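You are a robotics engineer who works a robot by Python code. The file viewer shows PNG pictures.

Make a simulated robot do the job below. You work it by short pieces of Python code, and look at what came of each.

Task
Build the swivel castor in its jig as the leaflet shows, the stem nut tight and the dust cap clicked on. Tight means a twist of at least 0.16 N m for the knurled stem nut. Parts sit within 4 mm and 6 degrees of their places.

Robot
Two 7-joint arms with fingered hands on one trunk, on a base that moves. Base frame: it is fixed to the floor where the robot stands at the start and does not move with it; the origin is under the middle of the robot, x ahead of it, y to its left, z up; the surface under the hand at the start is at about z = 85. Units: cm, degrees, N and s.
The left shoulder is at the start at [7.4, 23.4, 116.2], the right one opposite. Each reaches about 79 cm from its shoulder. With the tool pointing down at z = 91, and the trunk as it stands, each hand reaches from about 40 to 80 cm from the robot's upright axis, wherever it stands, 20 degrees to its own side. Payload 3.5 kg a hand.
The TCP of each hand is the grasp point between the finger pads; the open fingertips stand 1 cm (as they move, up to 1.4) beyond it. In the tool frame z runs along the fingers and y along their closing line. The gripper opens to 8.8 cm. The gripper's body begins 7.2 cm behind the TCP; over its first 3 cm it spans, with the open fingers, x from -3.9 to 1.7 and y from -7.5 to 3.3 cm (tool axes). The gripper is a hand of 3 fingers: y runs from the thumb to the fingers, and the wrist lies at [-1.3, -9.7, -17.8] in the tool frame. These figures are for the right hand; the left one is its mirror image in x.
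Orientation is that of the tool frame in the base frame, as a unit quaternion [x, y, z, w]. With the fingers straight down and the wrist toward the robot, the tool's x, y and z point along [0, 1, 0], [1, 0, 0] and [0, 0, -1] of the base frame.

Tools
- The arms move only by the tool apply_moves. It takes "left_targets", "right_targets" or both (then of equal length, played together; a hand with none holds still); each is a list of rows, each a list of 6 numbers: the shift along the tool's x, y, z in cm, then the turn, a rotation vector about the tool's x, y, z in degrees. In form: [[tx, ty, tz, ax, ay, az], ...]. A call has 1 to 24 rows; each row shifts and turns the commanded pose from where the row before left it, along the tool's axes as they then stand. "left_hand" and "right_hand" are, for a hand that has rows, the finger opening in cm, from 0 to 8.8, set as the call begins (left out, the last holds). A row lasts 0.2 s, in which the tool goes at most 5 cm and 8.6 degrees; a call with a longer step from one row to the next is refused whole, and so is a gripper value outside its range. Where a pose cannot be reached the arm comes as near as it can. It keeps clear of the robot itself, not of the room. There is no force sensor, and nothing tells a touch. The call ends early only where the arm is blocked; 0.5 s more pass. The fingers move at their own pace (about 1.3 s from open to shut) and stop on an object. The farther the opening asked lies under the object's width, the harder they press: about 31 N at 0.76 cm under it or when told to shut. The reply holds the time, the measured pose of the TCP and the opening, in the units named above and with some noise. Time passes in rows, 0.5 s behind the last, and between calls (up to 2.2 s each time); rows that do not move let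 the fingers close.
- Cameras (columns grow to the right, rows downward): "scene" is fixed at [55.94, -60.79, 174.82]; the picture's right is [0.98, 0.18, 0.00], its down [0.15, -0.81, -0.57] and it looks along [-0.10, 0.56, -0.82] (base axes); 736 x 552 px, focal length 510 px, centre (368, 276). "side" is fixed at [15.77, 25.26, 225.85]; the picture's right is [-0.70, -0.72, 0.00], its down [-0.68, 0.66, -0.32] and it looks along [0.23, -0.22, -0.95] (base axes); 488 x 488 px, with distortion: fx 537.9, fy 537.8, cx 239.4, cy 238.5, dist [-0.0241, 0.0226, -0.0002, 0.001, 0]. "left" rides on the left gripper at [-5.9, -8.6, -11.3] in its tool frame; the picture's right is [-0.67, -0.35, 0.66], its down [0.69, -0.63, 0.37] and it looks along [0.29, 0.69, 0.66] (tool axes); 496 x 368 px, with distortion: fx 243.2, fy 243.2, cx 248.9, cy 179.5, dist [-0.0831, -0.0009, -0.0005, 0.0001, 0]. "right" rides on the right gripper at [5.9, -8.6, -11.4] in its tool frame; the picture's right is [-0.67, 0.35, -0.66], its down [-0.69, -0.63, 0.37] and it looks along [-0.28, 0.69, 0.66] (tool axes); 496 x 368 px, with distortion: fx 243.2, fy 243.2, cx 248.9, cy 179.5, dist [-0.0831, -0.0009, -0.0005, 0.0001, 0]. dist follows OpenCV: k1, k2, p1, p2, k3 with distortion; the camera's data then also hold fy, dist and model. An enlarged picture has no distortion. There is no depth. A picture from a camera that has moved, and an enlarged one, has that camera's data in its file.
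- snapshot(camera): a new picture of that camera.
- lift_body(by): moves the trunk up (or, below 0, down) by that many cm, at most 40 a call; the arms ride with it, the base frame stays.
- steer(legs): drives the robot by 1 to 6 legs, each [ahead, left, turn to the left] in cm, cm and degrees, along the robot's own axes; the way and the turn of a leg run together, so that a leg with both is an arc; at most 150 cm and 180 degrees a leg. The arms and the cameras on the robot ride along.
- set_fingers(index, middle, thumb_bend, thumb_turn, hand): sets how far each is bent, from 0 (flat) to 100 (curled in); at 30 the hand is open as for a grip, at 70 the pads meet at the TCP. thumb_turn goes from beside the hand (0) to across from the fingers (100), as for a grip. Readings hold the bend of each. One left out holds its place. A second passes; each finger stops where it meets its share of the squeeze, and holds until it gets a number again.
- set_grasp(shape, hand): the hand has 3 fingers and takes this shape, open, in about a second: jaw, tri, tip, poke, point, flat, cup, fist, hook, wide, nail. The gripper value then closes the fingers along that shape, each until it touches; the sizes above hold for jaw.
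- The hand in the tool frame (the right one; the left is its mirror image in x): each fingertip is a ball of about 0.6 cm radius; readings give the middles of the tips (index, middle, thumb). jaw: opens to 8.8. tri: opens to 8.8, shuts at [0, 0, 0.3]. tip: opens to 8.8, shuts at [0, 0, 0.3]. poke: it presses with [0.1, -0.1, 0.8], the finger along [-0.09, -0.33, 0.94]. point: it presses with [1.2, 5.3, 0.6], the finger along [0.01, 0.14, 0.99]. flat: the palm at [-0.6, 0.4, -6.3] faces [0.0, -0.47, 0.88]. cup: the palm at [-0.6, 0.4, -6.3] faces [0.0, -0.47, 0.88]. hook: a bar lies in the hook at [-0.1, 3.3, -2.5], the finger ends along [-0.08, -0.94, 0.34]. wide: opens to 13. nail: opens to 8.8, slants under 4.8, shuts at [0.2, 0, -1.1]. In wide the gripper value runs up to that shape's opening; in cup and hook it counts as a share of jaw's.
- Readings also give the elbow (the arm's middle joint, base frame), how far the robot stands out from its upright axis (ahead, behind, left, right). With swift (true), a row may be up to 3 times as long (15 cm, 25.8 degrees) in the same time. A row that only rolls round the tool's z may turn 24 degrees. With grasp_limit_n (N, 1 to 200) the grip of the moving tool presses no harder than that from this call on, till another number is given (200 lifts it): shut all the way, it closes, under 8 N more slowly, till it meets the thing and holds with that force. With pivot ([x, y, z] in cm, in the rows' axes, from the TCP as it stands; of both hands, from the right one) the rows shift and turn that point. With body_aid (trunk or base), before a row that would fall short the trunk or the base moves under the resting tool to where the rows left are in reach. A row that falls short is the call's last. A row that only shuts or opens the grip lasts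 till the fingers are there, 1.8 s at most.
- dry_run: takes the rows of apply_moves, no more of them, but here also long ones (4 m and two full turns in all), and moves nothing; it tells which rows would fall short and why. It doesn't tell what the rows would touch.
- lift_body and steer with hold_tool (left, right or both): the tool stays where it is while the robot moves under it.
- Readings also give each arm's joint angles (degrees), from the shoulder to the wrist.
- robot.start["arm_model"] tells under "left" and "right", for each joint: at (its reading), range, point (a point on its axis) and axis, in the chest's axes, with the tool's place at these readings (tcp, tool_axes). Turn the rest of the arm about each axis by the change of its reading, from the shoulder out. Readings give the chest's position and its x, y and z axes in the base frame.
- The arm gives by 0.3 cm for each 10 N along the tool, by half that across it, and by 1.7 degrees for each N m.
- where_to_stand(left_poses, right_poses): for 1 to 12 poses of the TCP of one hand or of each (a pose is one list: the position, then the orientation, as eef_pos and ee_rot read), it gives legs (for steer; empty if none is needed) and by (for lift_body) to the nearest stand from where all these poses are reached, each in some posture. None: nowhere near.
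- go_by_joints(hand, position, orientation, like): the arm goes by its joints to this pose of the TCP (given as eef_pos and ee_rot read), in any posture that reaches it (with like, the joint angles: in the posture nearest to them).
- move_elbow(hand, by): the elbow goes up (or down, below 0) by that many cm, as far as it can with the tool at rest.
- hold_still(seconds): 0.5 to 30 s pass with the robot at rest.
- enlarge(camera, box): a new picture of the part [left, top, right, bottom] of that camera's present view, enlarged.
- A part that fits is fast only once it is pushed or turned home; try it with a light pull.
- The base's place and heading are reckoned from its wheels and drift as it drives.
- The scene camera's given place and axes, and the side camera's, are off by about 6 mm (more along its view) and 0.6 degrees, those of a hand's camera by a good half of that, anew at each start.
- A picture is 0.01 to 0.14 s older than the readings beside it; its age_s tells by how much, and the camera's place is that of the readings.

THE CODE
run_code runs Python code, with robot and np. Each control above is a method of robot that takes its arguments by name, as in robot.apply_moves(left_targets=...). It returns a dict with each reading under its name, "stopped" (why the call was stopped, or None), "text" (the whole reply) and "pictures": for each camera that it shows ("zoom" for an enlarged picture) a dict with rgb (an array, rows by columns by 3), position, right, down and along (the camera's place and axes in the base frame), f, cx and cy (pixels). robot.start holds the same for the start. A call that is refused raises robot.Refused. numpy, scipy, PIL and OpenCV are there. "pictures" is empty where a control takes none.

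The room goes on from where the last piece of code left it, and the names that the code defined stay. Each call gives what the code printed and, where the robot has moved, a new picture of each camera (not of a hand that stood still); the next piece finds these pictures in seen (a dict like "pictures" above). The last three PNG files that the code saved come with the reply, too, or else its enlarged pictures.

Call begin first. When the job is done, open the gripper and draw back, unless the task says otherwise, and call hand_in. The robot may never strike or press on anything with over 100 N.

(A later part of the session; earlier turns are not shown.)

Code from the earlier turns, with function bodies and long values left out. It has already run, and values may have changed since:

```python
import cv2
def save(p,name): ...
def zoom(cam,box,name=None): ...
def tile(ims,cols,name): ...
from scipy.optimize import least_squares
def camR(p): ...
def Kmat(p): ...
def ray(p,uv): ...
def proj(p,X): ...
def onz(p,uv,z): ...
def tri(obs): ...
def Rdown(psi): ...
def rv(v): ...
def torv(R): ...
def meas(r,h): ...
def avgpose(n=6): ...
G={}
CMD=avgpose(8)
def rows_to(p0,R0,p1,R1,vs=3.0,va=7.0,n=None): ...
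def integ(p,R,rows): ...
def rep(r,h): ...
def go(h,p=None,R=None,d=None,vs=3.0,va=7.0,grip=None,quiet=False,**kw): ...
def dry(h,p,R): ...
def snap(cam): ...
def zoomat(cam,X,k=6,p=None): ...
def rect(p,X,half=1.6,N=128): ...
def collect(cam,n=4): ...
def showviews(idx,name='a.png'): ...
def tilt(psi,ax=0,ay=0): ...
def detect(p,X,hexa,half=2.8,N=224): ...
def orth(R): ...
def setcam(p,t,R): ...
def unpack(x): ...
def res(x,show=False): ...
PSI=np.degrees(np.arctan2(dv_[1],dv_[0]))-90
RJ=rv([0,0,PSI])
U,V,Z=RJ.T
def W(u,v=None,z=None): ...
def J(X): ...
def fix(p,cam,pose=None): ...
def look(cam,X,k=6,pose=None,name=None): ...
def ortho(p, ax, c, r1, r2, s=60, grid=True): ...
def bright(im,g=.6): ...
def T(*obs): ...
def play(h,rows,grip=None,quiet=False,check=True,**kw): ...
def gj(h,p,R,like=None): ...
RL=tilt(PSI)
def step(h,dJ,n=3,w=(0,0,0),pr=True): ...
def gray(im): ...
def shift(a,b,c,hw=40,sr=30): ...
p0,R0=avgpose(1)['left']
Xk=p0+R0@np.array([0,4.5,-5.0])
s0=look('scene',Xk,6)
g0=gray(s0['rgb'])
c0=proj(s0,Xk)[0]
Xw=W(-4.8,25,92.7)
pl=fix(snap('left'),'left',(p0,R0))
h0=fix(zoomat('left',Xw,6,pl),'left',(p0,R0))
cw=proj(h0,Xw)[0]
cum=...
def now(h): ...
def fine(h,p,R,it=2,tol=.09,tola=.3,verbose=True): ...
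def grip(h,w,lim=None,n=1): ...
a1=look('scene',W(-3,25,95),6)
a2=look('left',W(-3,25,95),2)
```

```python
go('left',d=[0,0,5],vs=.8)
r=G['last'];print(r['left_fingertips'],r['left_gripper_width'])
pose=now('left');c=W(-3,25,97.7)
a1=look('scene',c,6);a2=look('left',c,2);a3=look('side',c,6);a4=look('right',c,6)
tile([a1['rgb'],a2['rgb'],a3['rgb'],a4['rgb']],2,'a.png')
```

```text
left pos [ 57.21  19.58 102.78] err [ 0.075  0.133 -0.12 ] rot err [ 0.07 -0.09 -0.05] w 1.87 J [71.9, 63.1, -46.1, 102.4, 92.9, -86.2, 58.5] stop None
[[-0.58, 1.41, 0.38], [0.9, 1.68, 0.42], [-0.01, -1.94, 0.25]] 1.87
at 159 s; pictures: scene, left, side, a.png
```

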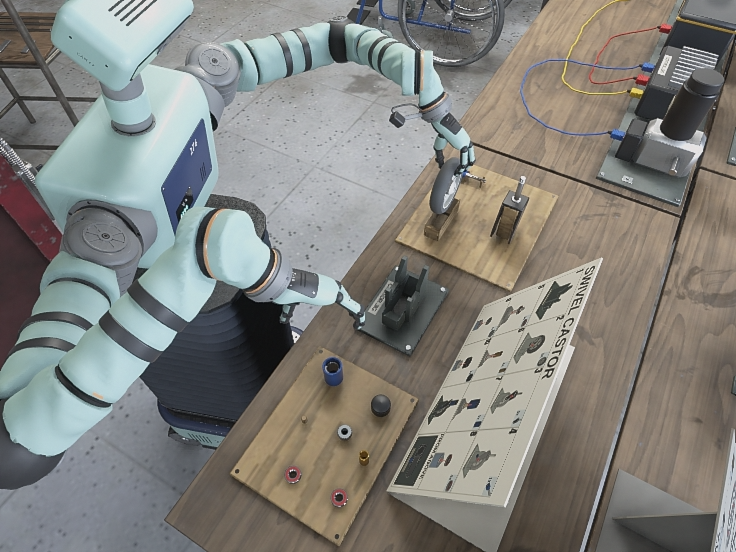

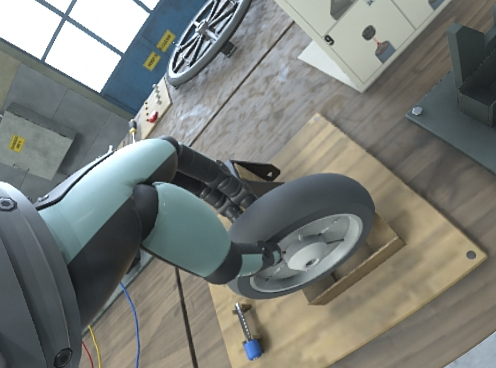

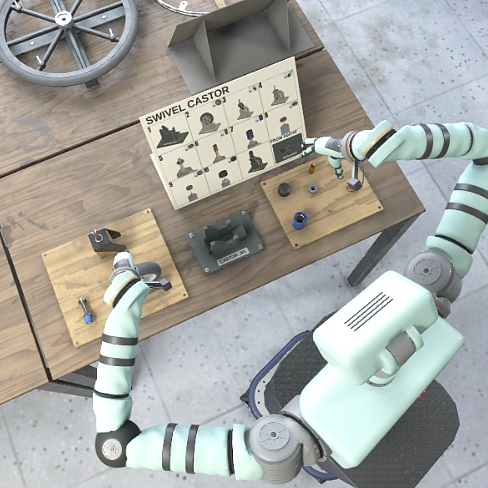

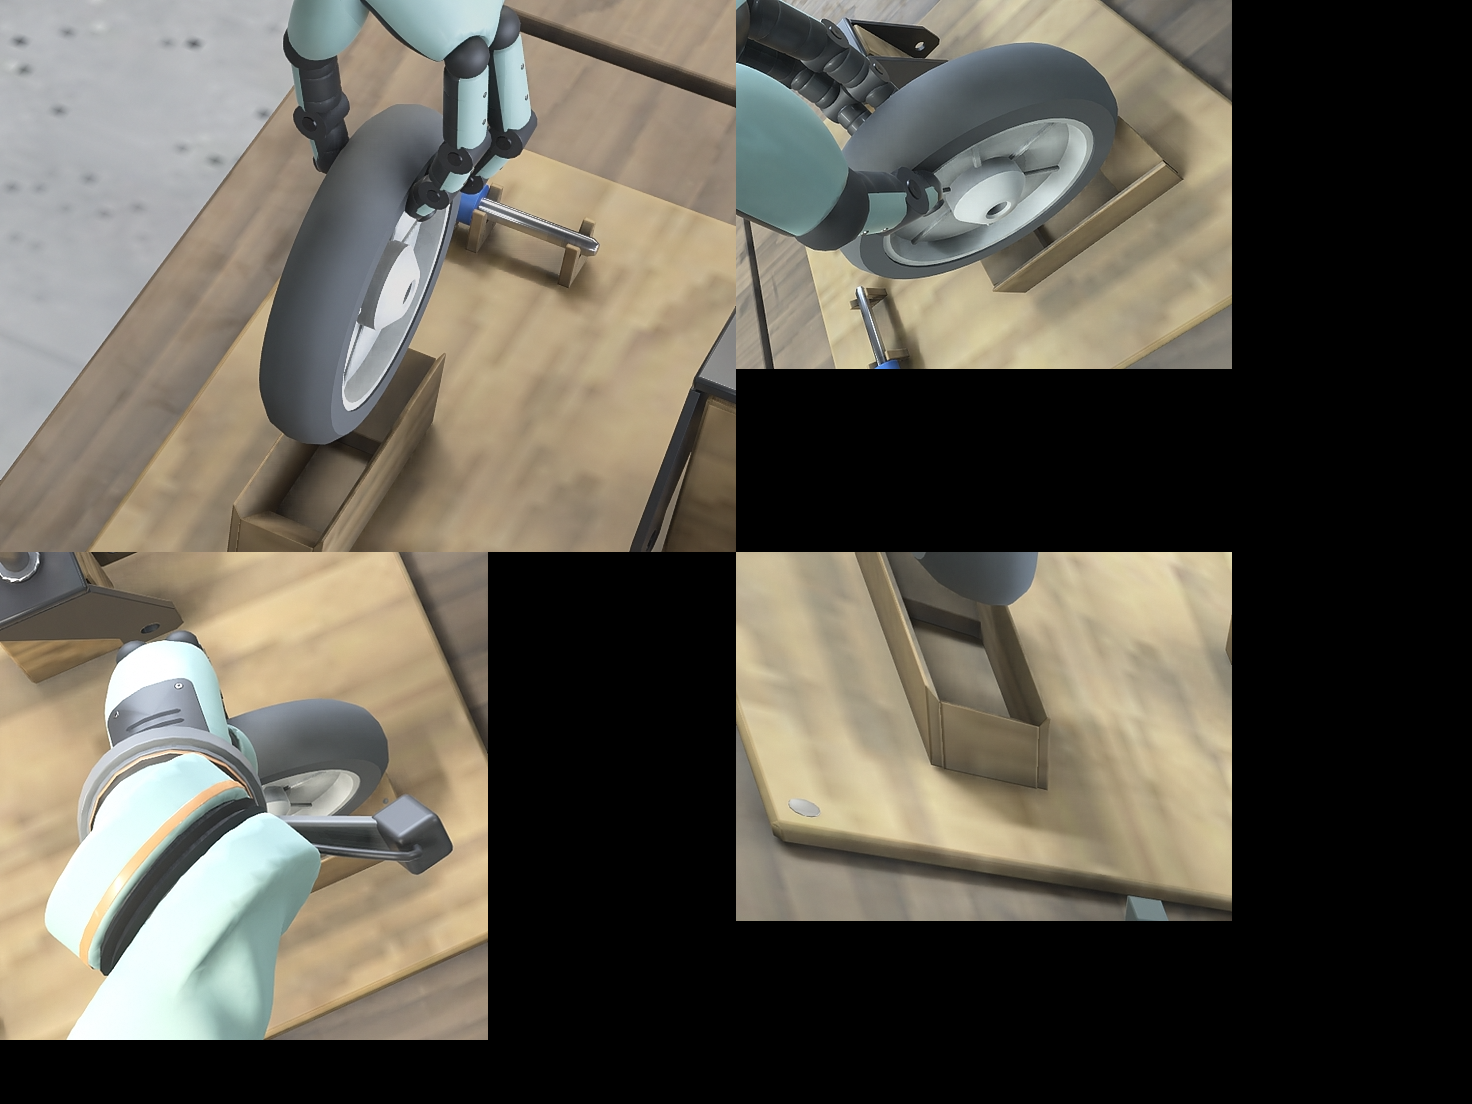

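```python
def basis(a):
    a=a/np.linalg.norm(a); t=np.cross(a,[1,0,0] if abs(a[0])<.8 else [0,0,1]); t/=np.linalg.norm(t); return t,np.cross(a,t),a
def circ(c,a,h,r,n=90):
    t,b,a=basis(a); th=np.linspace(0,2*np.pi,n,endpoint=False)
    return c+a*h+r*(np.outer(np.cos(th),t)+np.outer(np.sin(th),b))
def sil(c,a,h0,h1,r,o,n=20):
    t,b,a=basis(a); d=o-c; d=d-a*(d@a); L=np.linalg.norm(d); d/=L; s=np.cross(a,d); ca=r/L; sa=np.sqrt(1-ca*ca)
    hs=np.linspace(h0,h1,n)
    return [c+np.outer(hs,a)+r*(ca*d+sg*sa*s) for sg in(1,-1)]
def curves(p,c,a,spec):
    out=[]
    for s in spec:
        if s[0]=='c':
            P=circ(c,a,s[1],s[2]); uv=proj(p,P); tg=np.roll(uv,-1,0)-np.roll(uv,1,0); m=np.ones(len(P),bool)
            if len(s)>3:
                t,b,a0=basis(G['a0']); P0=circ(G['c0'],G['a0'],s[1],s[2]); rad=P0-(G['c0']+a0*s[1]); d=p['position']-P0; f=(rad*d).sum(1)
                m=f>0 if s[3]=='near' else f<0
            out.append((uv[m],tg[m]))
        else:
            for P in sil(c,a,s[1],s[2],s[3],p['position']):
                uv=proj(p,P); out.append((uv,np.gradient(uv,axis=0)))
    uv=np.vstack([o[0] for o in out]); tg=np.vstack([o[1] for o in out]); tg/=np.linalg.norm(tg,axis=1)[:,None]
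    return uv,np.c_[tg[:,1],-tg[:,0]]
def fitrev(vs,c0,a0,sr=(.25,.15,.08,.06),tiltsig=5.,name='a.png',possig=1.,thr=3.):
    c=np.array(c0,float);a=np.array(a0,float);G['c0']=c.copy();G['a0']=a.copy()
    ims=[cv2.GaussianBlur(p['rgb'].astype(np.float32),(0,0),1.0) for p,_ in vs]
    t,b,a00=basis(a); x=np.zeros(5)
    def pose(x): return G['c0']+x[:3],(a00+np.radians(x[3])*t+np.radians(x[4])*b)/np.linalg.norm(a00+np.radians(x[3])*t+np.radians(x[4])*b)
    for s in sr:
        c,a=pose(x); tg=[]
        for (p,spec),im in zip(vs,ims):
            k=((c-p['position'])@p['along'])/p['f']; uv,nn=curves(p,c,a,spec); L=max(2,s/k); ds=np.arange(-L-1,L+1.01,.5)
            Q=(uv[:,None]+nn[:,None]*ds[None,:,None]).astype(np.float32)
            v=cv2.remap(im,Q[...,0],Q[...,1],cv2.INTER_LINEAR); g=np.linalg.norm(v[:,2:]-v[:,:-2],axis=2)
            gw=g*np.exp(-.5*(ds[1:-1]/L)**2); i=gw.argmax(1); gm=g[np.arange(len(i)),i]
            ok=(gm>thr)&(i>0)&(i<g.shape[1]-1)&(Q.reshape(len(uv),-1).min(1)>1)&(Q[...,0].max(1)<im.shape[1]-2)&(Q[...,1].max(1)<im.shape[0]-2)
            tg.append((uv+nn*ds[1:-1][i][:,None],nn,ok,k))
        def rs(x):
            c,a=pose(x);o=[]
            for (p,spec),(q,nn,ok,k) in zip(vs,tg):
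                uv,_=curves(p,c,a,spec); o.append((((uv-q)*nn).sum(1)*k/max(s/5,.015))[ok])
            return np.concatenate(o+[x[3:]/tiltsig,x[:3]/possig])
        so=least_squares(rs,x,loss='cauchy'); x=so.x
    c,a=pose(x); out=[]
    for (p,spec) in vs:
        uv,_=curves(p,c,a,spec); im=p['rgb'].copy()
        for q in uv: cv2.circle(im,(int(round(q[0])),int(round(q[1]))),1,(0,255,0),-1)
        out.append(im)
    if name: tile(out,min(len(out),2 if len(out)!=3 else 3),name)
    print('c J',J(c),'axis J',a@RJ,'deg',np.degrees(a@RJ).round(1),'inl',np.mean(np.abs(so.fun)<1.5).round(2))
    return c,a
go('left',W(-3,24.9,109.5),vs=2)
go('left',W(0,-.1,109.5),vs=2.5)
pose=fine('left',W(0,-.1,109.5),RL); c=W(0,0,104.3)
a1=look('scene',c,5);a2=look('left',c,2,pose)
cw,aw=fitrev([(a1,[('c',1.2,4.6)]),(a2,[('c',-1.2,4.6),('c',-1.8,.48)])],c,U,sr=(.4,.3,.2,.1,.06))
```

```text
left pos [ 57.09  19.51 109.41] err [-0.045  0.063 -0.09 ] rot err [ 0.07 -0.09 -0.05] w 1.87 J [80.5, 64.3, -45.7, 99.6, 102.4, -93.2, 59.9] stop None
left pos [ 51.61  -5.01 109.49] err [ 0.097  0.086 -0.01 ] rot err [ 0.07 -0.09 -0.05] w 1.91 J [99.6, 33.3, -60.8, 95.7, 96.5, -103.1, 94.4] stop None
fine left 2 J [ -0.136  -0.025 109.39 ] e [-0.136  0.075 -0.11 ] a [0.16  0.028 0.207]
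c J [ -0.107   0.039 103.945] axis J [ 1.     0.018 -0.003] deg [57.3  1.  -0.2] inl 0.56
at 166 s; pictures: scene, left, side, a.png
```

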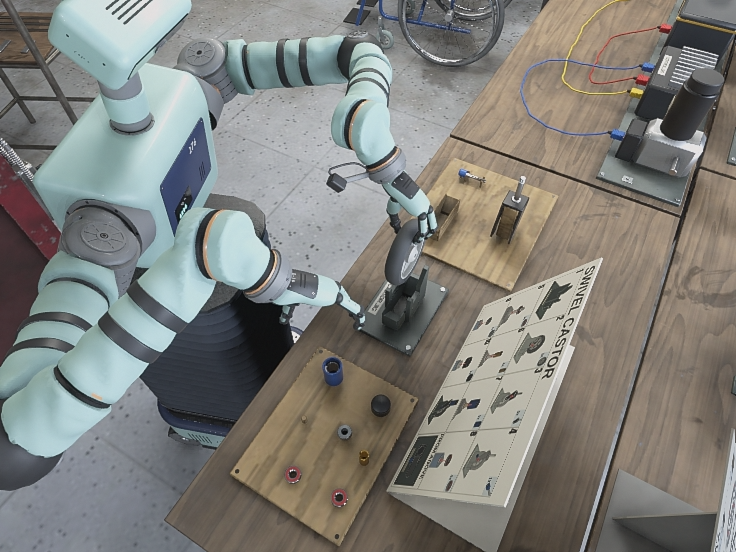

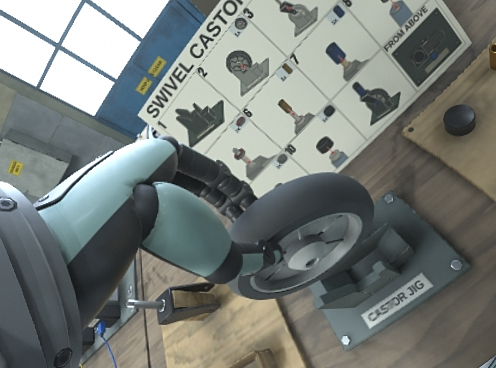

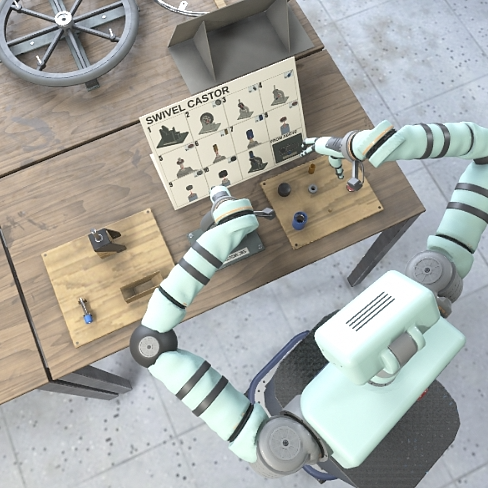

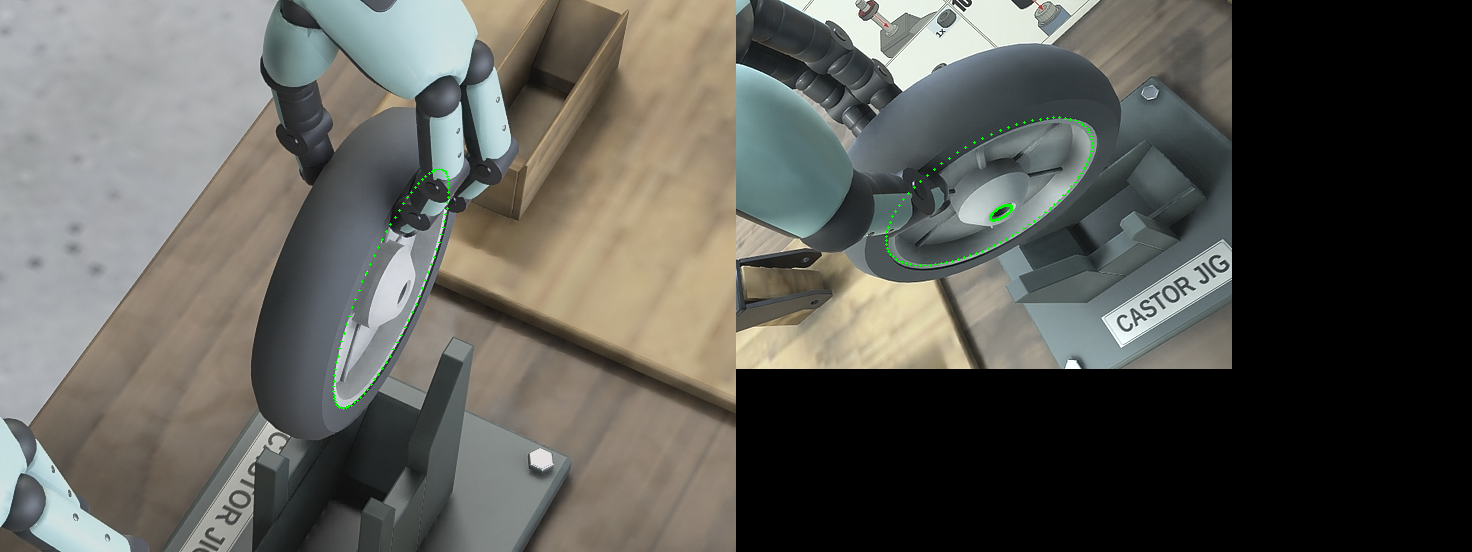

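```python
tile([zoom('left',b)['rgb'] for b in([205,25,305,100],[330,60,430,135],[385,10,485,85],[250,0,350,60])],2,'b.png')
RW=tilt(PSI-1)
go('left',W(0,-.1,101.5),RW,vs=1)
pose=fine('left',W(0,-.1,101.5),RW); c=W(0,0,96.1)
a1=look('scene',c,6);a2=look('left',c,2,pose);a3=look('right',c,4)
cw,aw=fitrev([(a1,[('c',1.25,4.6)]),(a2,[('c',-1.25,4.6),('c',-1.8,.48)]),(a3,[('c',-1.25,4.6),('c',-1.8,.48)])],c,U,sr=(.4,.3,.2,.1,.06))
```

```text
left pos [ 51.39  -5.13 101.21] err [-0.123 -0.034 -0.29 ] rot err [0.35 0.1  0.13] w 1.86 J [92.1, 31.9, -64.6, 99.1, 86.0, -98.0, 95.0] stop None
fine left 2 J [  0.113  -0.127 101.56 ] e [ 0.113 -0.027  0.06 ] a [-0.093  0.067 -0.286]
c J [-0.121 -0.051 96.256] axis J [ 1.    -0.011 -0.006] deg [57.3 -0.6 -0.4] inl 0.39
at 171 s; pictures: scene, left, side, b.png
```

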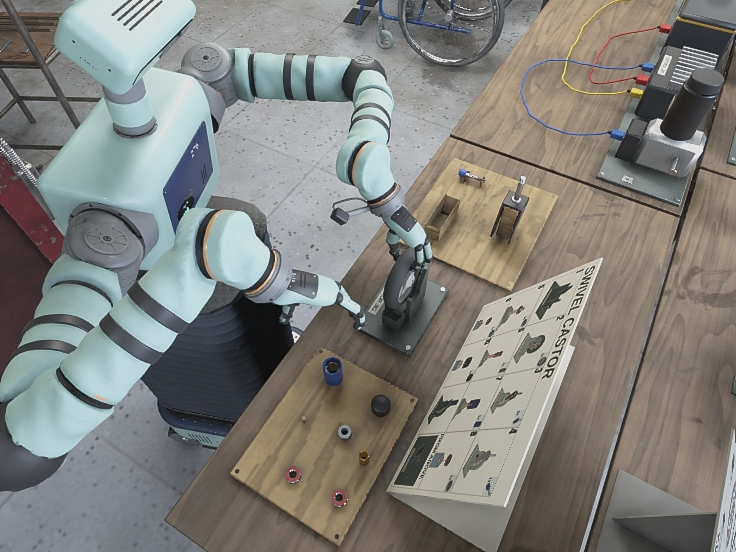

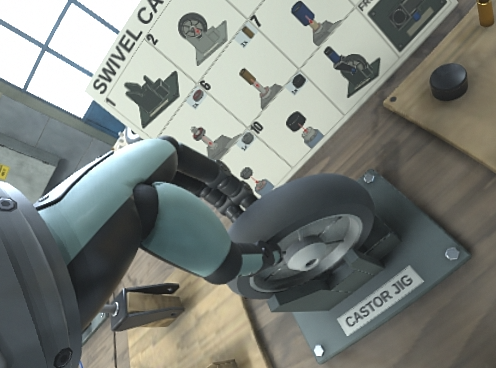

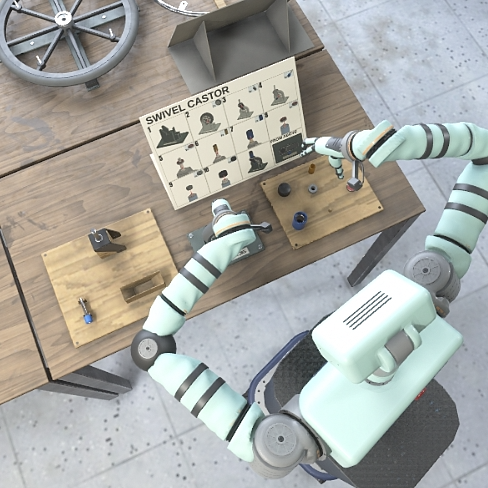

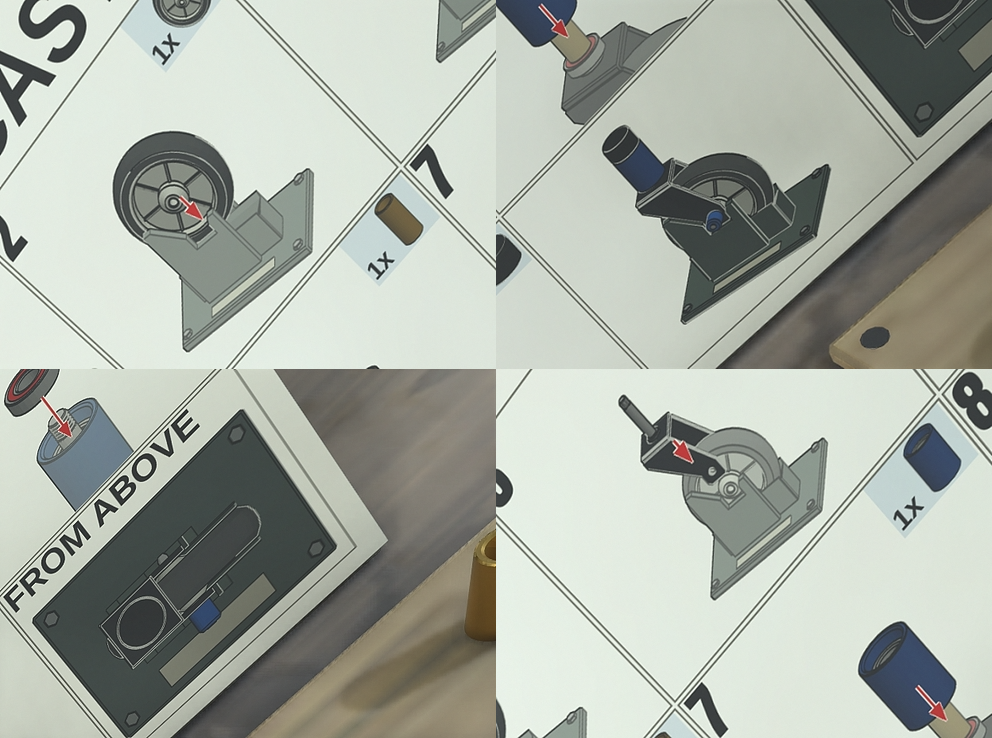

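```python
tile([a1['rgb'],a2['rgb'],a3['rgb']],2,'a.png')
def lower(h,dz,n,dirv=None,lim=.25):
    dirv=np.array([0,0,-1.]) if dirv is None else dirv
    p0,R0=now(h); tot=0
    for i in range(n):
        r=go(h,d=dirv*dz,quiet=True,check=False); tot+=dz; pm,Rm=meas(r,h); lag=tot-(pm-p0)@dirv
        print(f'{tot:.2f} lag {lag:.2f} J',J(pm),'rot',(torv(Rm@R0.T)@RJ).round(2),'w',r[h+'_gripper_width'])
        if lag>lim: break
    return r
go('left',d=U*.05)
r=lower('left',.5,6)
pose=now('left');c=W(0,0,93.2)
a1=look('scene',c,6);a2=look('left',c,2,pose);a3=look('right',c,4)
tile([a1['rgb'],a2['rgb'],a3['rgb']],2,'b.png')
```

```text
left pos [ 51.61  -5.17 101.56] err [ 0.05  -0.057  0.06 ] rot err [-0.07  0.09 -0.29] w 1.86 J [92.1, 32.0, -64.1, 98.9, 86.1, -97.6, 94.2] stop None
0.50 lag 0.11 J [  0.042  -0.195 101.17 ] rot [0. 0. 0.] w 1.86
1.00 lag -0.02 J [ -0.06   -0.179 100.54 ] rot [0. 0. 0.] w 1.86
1.50 lag 0.10 J [ -0.052  -0.261 100.16 ] rot [0. 0. 0.] w 1.86
2.00 lag 0.07 J [ 0.069 -0.271 99.63 ] rot [0. 0. 0.] w 1.86
2.50 lag 0.02 J [-0.116 -0.23  99.08 ] rot [0. 0. 0.] w 1.87
3.00 lag 0.01 J [ 0.038 -0.154 98.57 ] rot [ 0.03 -0.16  0.  ] w 1.86
at 176 s; pictures: scene, left, side, a.png, b.png
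```

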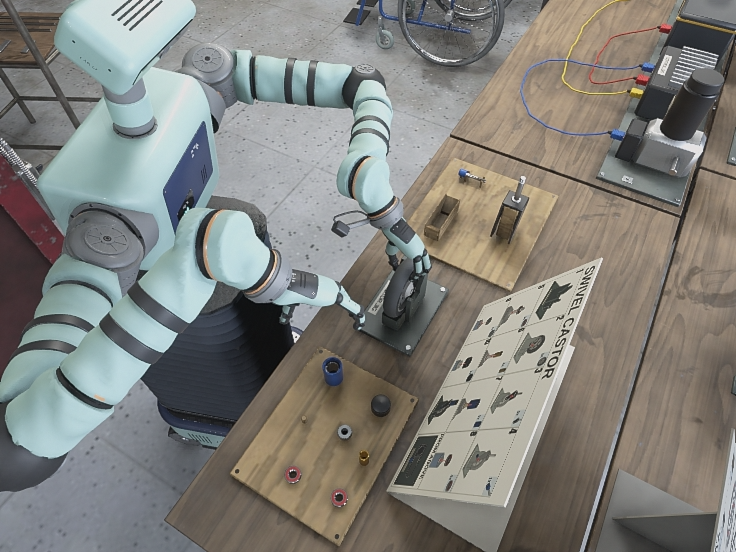

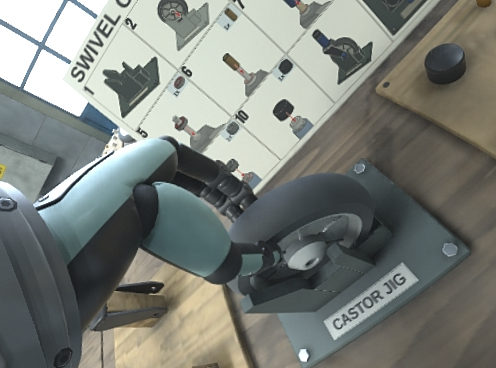

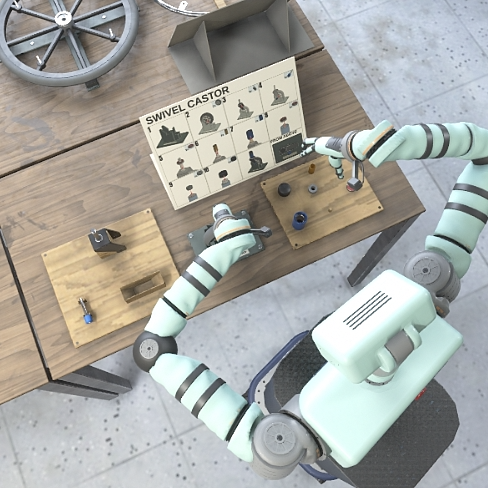

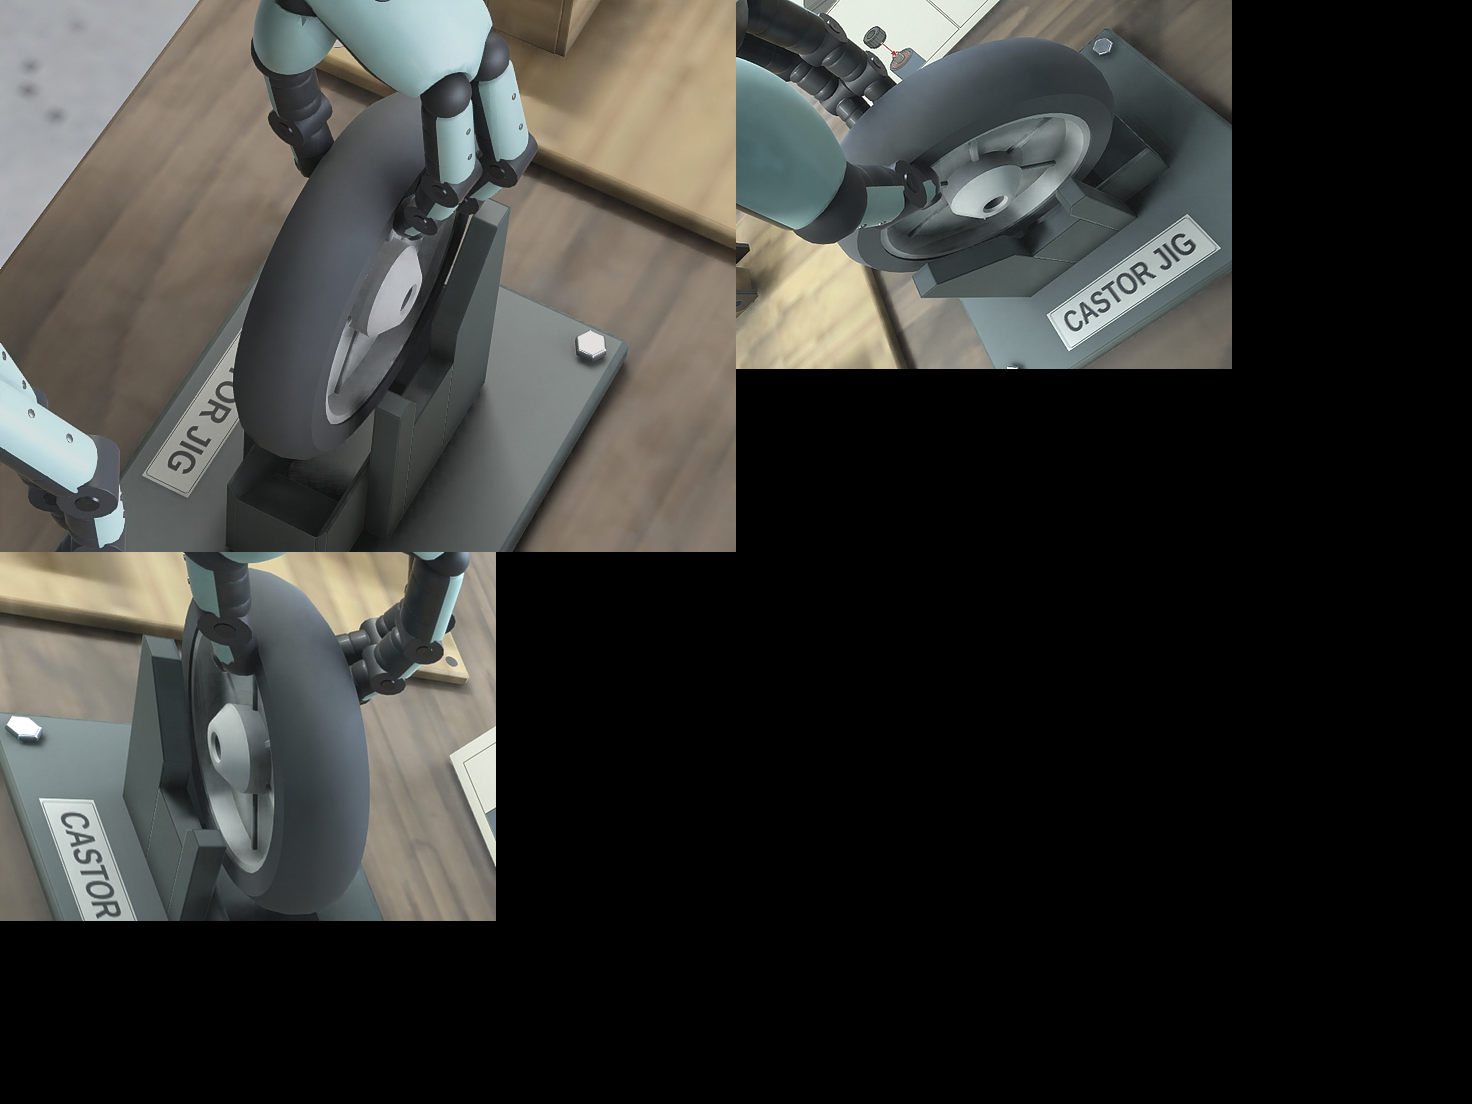

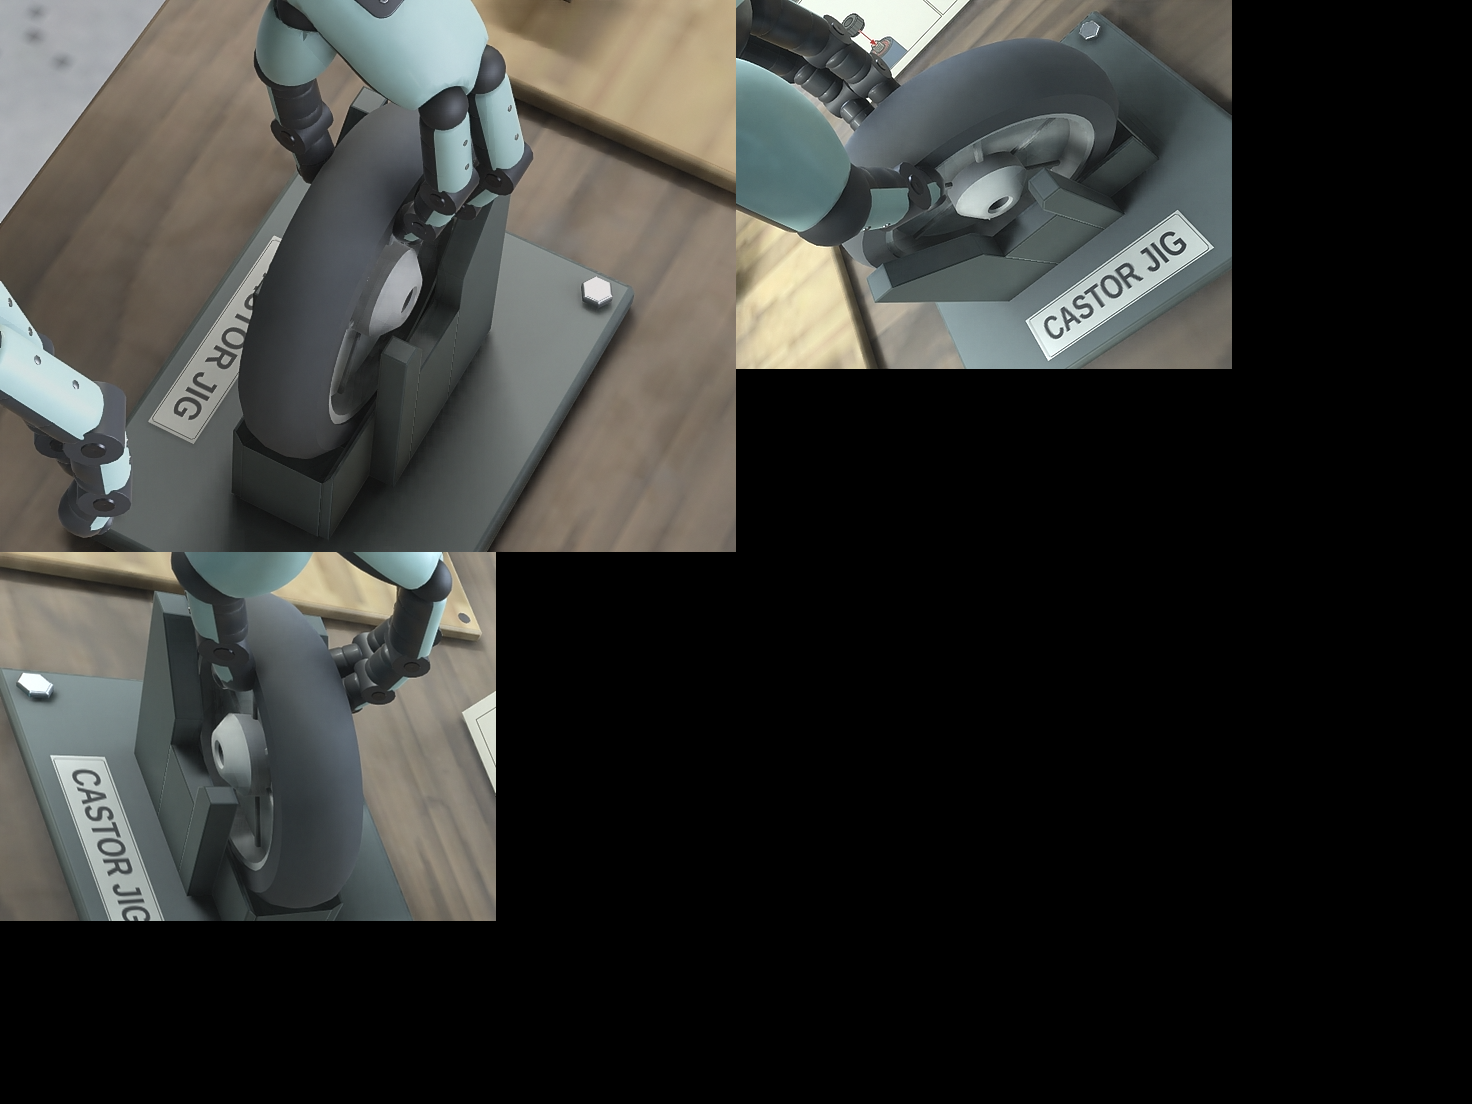

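```python
go('left',d=V*.08)
r=lower('left',.2,4,lim=.2)
grip('left',5.0)
go('left',d=[0,0,4],vs=1)
pose=now('left');c=W(0,0,92.8)
a1=look('scene',c,6);a2=look('left',c,3,pose);a3=look('right',c,4)
def tile2(ims,name='a.png',H=440):
    ims=[cv2.resize(i['rgb'] if isinstance(i,dict) else i,None,fx=H/(i['rgb'] if isinstance(i,dict) else i).shape[0],fy=H/(i['rgb'] if isinstance(i,dict) else i).shape[0],interpolation=cv2.INTER_CUBIC) for i in ims]
    tile(ims,2,name)
tile2([a1,a2,a3,ortho(a2,0,-1.8,(-4,4),(90,96),70)])
```

```text
left pos [51.52 -5.11 98.55] err [-0.067 -0.072  0.05 ] rot err [-0.09 -0.07 -0.29] w 1.86 J [88.9, 31.2, -65.7, 99.3, 81.4, -95.4, 94.2] stop None
0.20 lag -0.12 J [-0.002 -0.073 98.25 ] rot [-0.03  0.16 -0.  ] w 1.86
0.40 lag 0.03 J [ 0.014 -0.088 98.2  ] rot [-0.03  0.16 -0.  ] w 1.86
0.60 lag 0.17 J [ 0.155 -0.038 98.14 ] rot [0. 0. 0.] w 1.86
0.80 lag 0.34 J [ 0.015 -0.003 98.11 ] rot [0. 0. 0.] w 1.87
grip 5.01 [[-0.51, 3.04, 0.35], [1.0, 3.12, 0.28], [0.0, -3.18, 0.3]] [47.0, 48.0, 48.0, 100.0] J [ 0.21  -0.103 97.85 ] None
left pos [ 51.6   -5.09 101.85] err [ 0.013 -0.052  0.15 ] rot err [-0.07  0.09 -0.29] w 5.01 J [92.4, 32.2, -64.1, 98.8, 86.4, -97.5, 93.9] stop None
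at 182 s; pictures: scene, left, side, a.png
```

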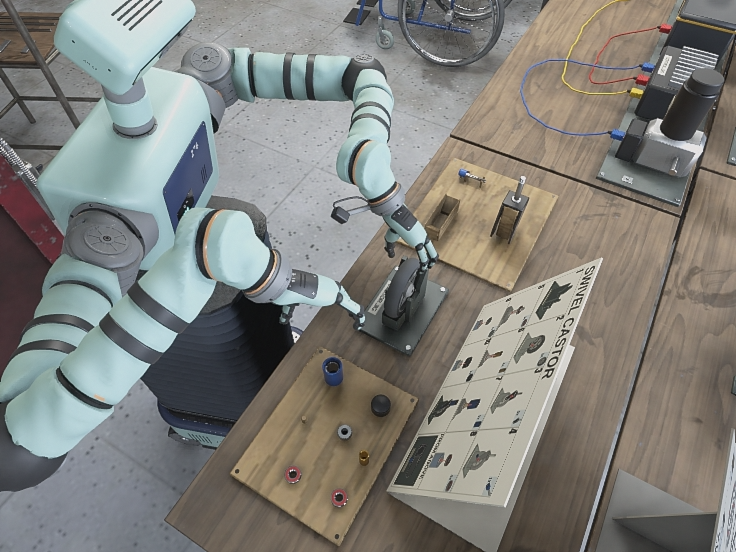

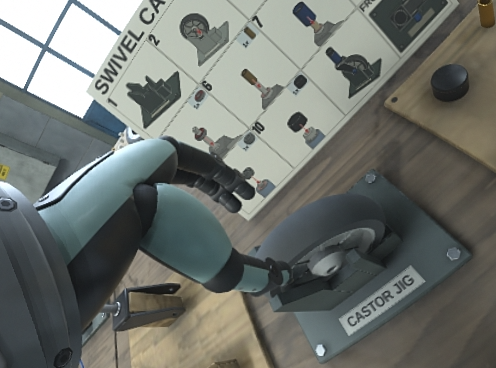

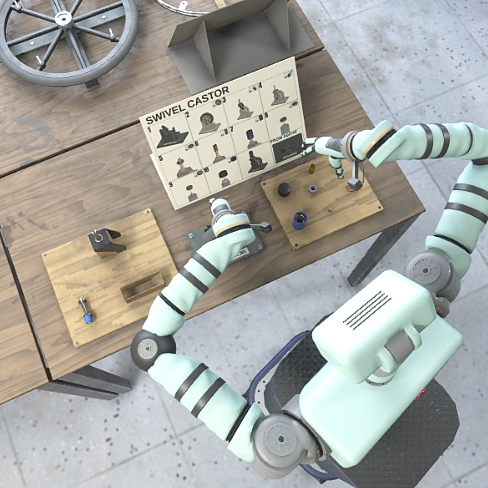

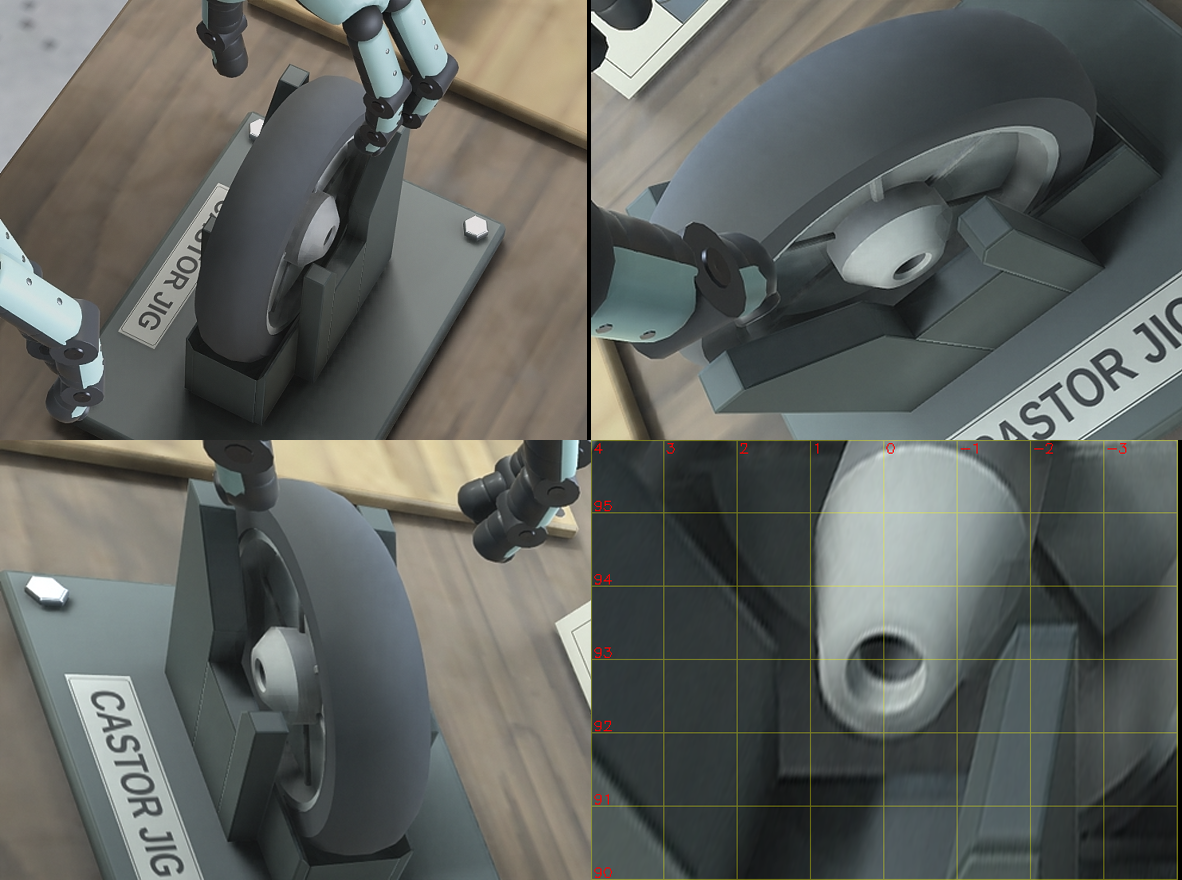

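```python
def RJx(u=0,v=0,z=0): return RJ@rv([u,v,z])@RJ.T
RF=RJx(u=-30)@tilt(PSI)
go('left',W(0,2,109),RL)
GF=W(11,30.1,94.2)
go('left',W(8,30,110),RF,grip=7.0)
go('left',GF-RF[:,2]*13,RF)
dry('left',GF,RF)
go('left',GF-RF[:,2]*4,RF,vs=1.5)
pose=fine('left',GF-RF[:,2]*4,RF)
c=W(11,30,96)
a1=look('scene',c,5);a2=look('left',c,2,pose);a3=look('side',c,5)
tile2([a1,a2,a3])
```

```text
left pos [ 52.21  -3.19 108.99] err [-0.012 -0.07  -0.01 ] rot err [-0.13  0.19 -0.37] w 5.01 J [99.4, 36.5, -60.6, 96.9, 97.3, -101.8, 92.2] stop None
left pos [ 69.44  20.46 110.06] err [ 0.229 -0.072  0.06 ] rot err [-0.11  0.1  -0.09] w 7.16 J [88.1, 42.4, -33.4, 37.1, 118.5, -91.5, 26.0] stop None
Traceback (most recent call last):
  File "code30", line 6, in <module>
    go('left',GF-RF[:,2]*13,RF)
    ~~^^^^^^^^^^^^^^^^^^^^^^^^^
  File "code7", line 44, in go
    return play(h,rows_to(p0,R0,p,R,vs,va),grip,quiet,**kw)
  File "code17", line 7, in play
    if not t.startswith('every row is in reach'): raise RuntimeError('not in reach: '+t)
                                                  ^^^^^^^^^^^^^^^^^^^^^^^^^^^^^^^^^^^^^^
RuntimeError: not in reach: left hand would fall short: row 1, 2, 3 (row 1: the arm is stretched; short by 0.5 cm and 0.0 degrees; no clear posture reaches the last pose from here; it does with the base 10.0 cm ahead and 0.0 to the left; it does with the tool turned by [14.0, -24.0, 11.0] degrees about the base axes; with body_aid the robot looks for a place from which the rows are in reach)
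left fingertips at the last pose, as now bent (base frame): [[78.0, 23.6, 105.3], [78.4, 24.9, 104.7], [70.4, 26.9, 105.2]]
at 186 s; pictures: scene, left, side
```

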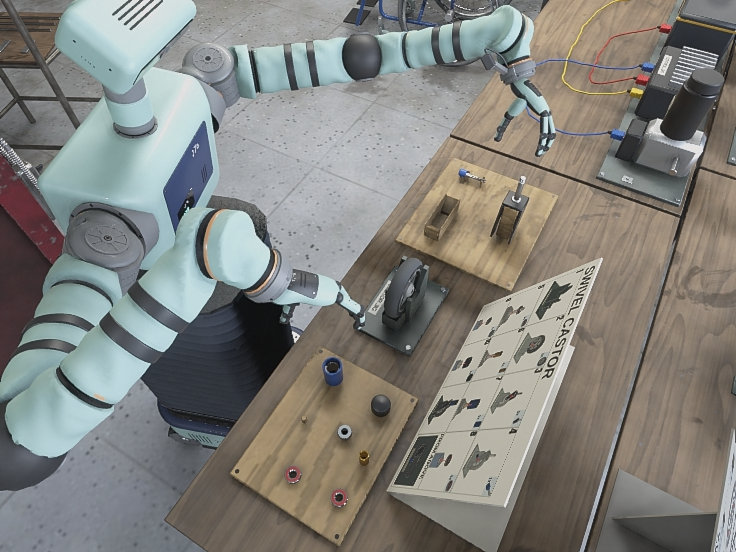

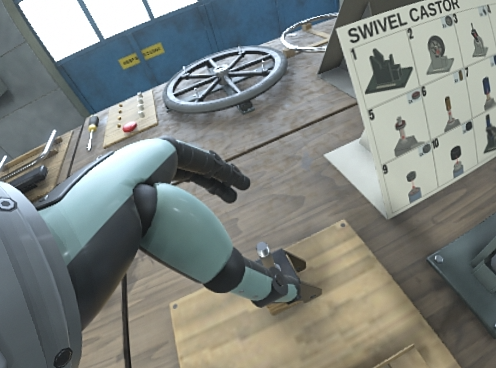

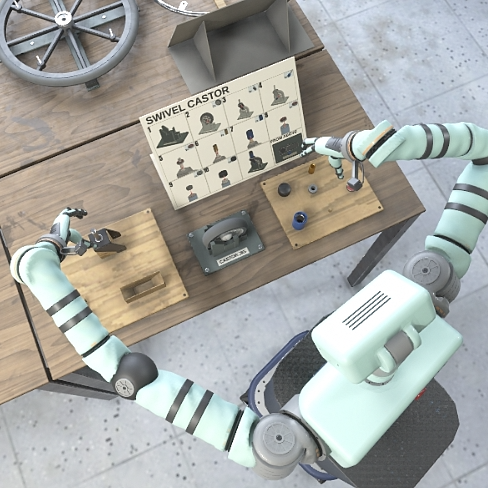

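```python
def drypath(h,poses):
    rows=[];p,R=CMD[h]
    n=max(1,24//len(poses))
    for q,Q in poses:
        rows+=rows_to(p,R,np.array(q,float),Q,n=min(n,6));p,R=np.array(q,float),Q
    t=robot.dry_run(**{h+'_targets':rows})['text']; print(t.split('\n')[0]); return t.startswith('every')
drypath('left',[(W(8,33,105),RF),(W(11,33,99),RF),(GF,RF),(GF+[0,0,10],RF)])
drypath('left',[(W(11,33,105),RF),(W(11,33,99),RF),(GF,RF),(GF+[0,0,13.5],RF)])
RF2=RJx(u=-26)@tilt(PSI)
drypath('left',[(W(11,33,105),RF2),(W(11,33,99),RF2),(GF,RF2),(GF+[0,0,13.5],RF2)])
```

```text
left hand would fall short: row 8, 9, 10, 11, 12 (row 8: the arm is stretched; short by 0.8 cm and 0.0 degrees; the last pose is in reach with the trunk moved by -5.0 cm; with body_aid the robot looks for a place from which the rows are in reach)
left hand would fall short: row 3, 4, 5, 6 (row 3: the arm is stretched; short by 0.4 cm and 0.0 degrees; the last pose is in reach with the trunk moved by -5.0 cm; with body_aid the robot looks for a place from which the rows are in reach)
left hand would fall short: row 4, 5, 6 (row 4: the arm is stretched; short by 1.1 cm and 1.0 degrees; the last pose is in reach with the trunk moved by -5.0 cm; with body_aid the robot looks for a place from which the rows are in reach)
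at 186 s; pictures: scene, side
```

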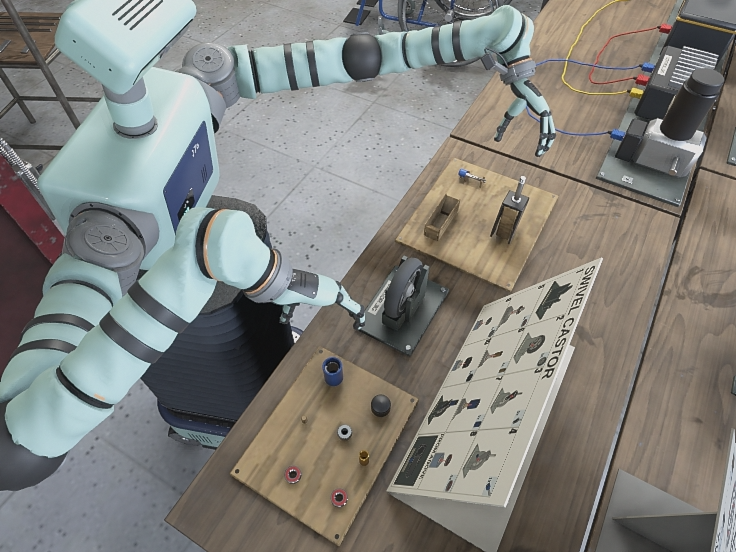

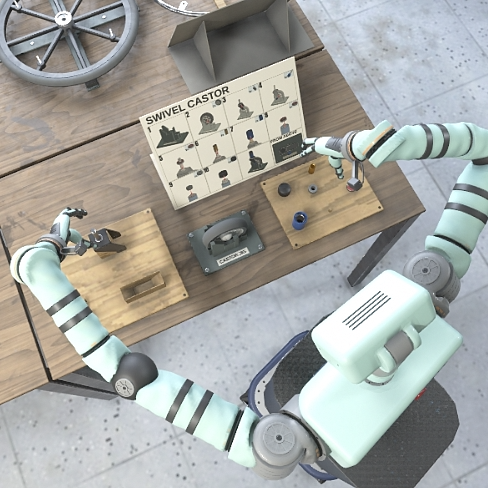

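```python
r=robot.lift_body(by=-6,hold_tool='left'); print(r['text'])
for h in('left','right'): CMD[h]=meas(r,h)
drypath('left',[(W(11,33,105),RF),(W(11,33,99),RF),(GF,RF),(GF+[0,0,13.5],RF)])
```

```text
time: 187.4
left_eef_pos: [69.35, 20.61, 110.05]
left_ee_rot: [0.79, 0.555, -0.212, 0.149]
left_gripper_width: 7.16
left_shape: jaw
left_bend: [38.0, 38.0, 38.0, 98.0]
left_fingertips: [[-0.45, 4.12, 0.33], [0.97, 4.07, 0.26], [0.01, -4.21, 0.31]]
left_joint angles: [95.9, 48.2, -32.8, 44.7, 121.6, -98.6, 36.8]
left_elbow: [37.3, 35.68, 112.87]
right_eef_pos: [41.95, -27.15, 109.23]
right_ee_rot: [0.643, 0.766, 0.0, -0.002]
right_gripper_width: 8.78
right_shape: jaw
right_bend: [30.0, 30.0, 30.0, 97.0]
right_fingertips: [[0.58, 4.9, 0.18], [-0.88, 5.06, 0.25], [-0.03, -4.94, 0.05]]
right_joint angles: [76.6, 103.7, -27.5, 130.9, 126.8, -94.0, 74.9]
right_elbow: [15.62, -51.77, 118.42]
trunk travel left (down, up): [-16.5, 29.0]
robot x, y, heading: [0.07, -0.46, 0.1]
stands out: [76.2, 23.1, 42.6, 58.7]
chest position: [3.94, 0.0, 108.65]
chest axes: [[0.9757, 0.0001, -0.2193], [0.0, 1.0, 0.0004], [0.2193, -0.0004, 0.9757]]
left hand would fall short: row 6 (row 6: the arm is stretched; short by 0.6 cm and 0.0 degrees; another posture of the arm reaches the last pose; with body_aid the robot looks for a place from which the rows are in reach)
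at 187 s; pictures: scene, right, side
```

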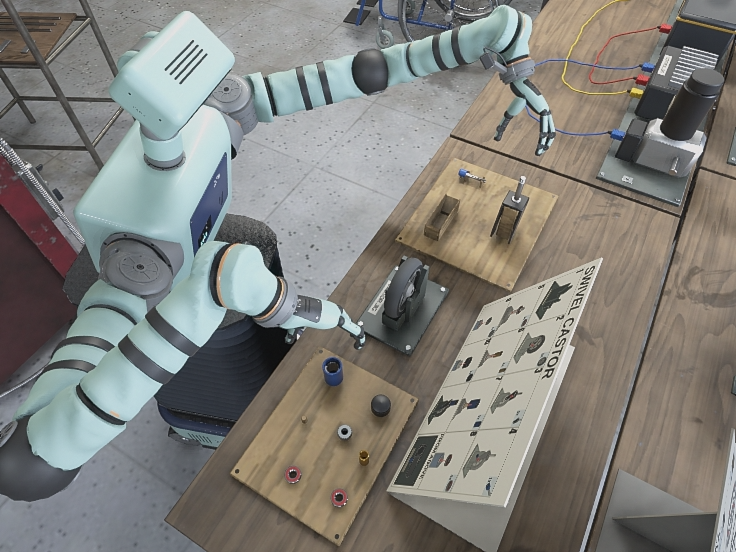

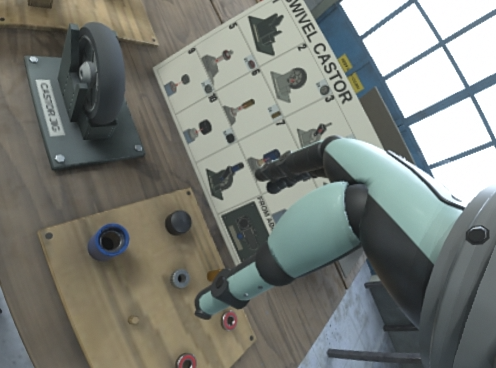

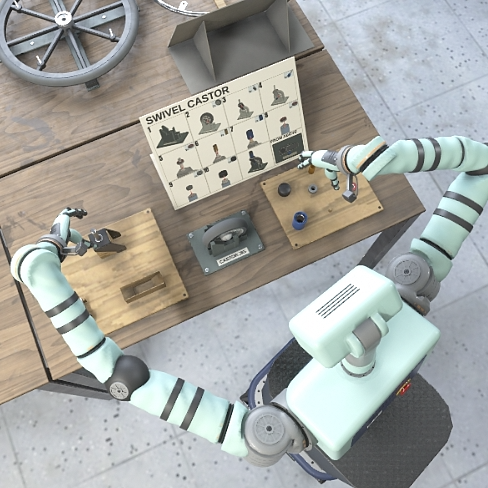

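```python
r=robot.lift_body(by=-4,hold_tool='both'); print(r['chest position'],r['left_joint angles'],r['right_joint angles'],r['stopped'])
for h in('left','right'): CMD[h]=meas(r,h)
drypath('left',[(W(10,31.5,105),RF),(W(11,31.5,99),RF),(GF,RF),(GF+[0,0,11],RF)])
drypath('left',[(W(11,33,105),RF),(W(11,33,99),RF),(GF,RF),(GF+[0,0,13.5],RF)])
```

```text
[5.9, -0.03, 104.05] [104.0, 51.6, -32.9, 46.7, 125.0, -104.5, 43.6] [87.3, 103.3, -23.6, 127.0, 138.6, -106.9, 80.0] None
every row is in reach
every row is in reach
at 189 s; pictures: scene, side
```

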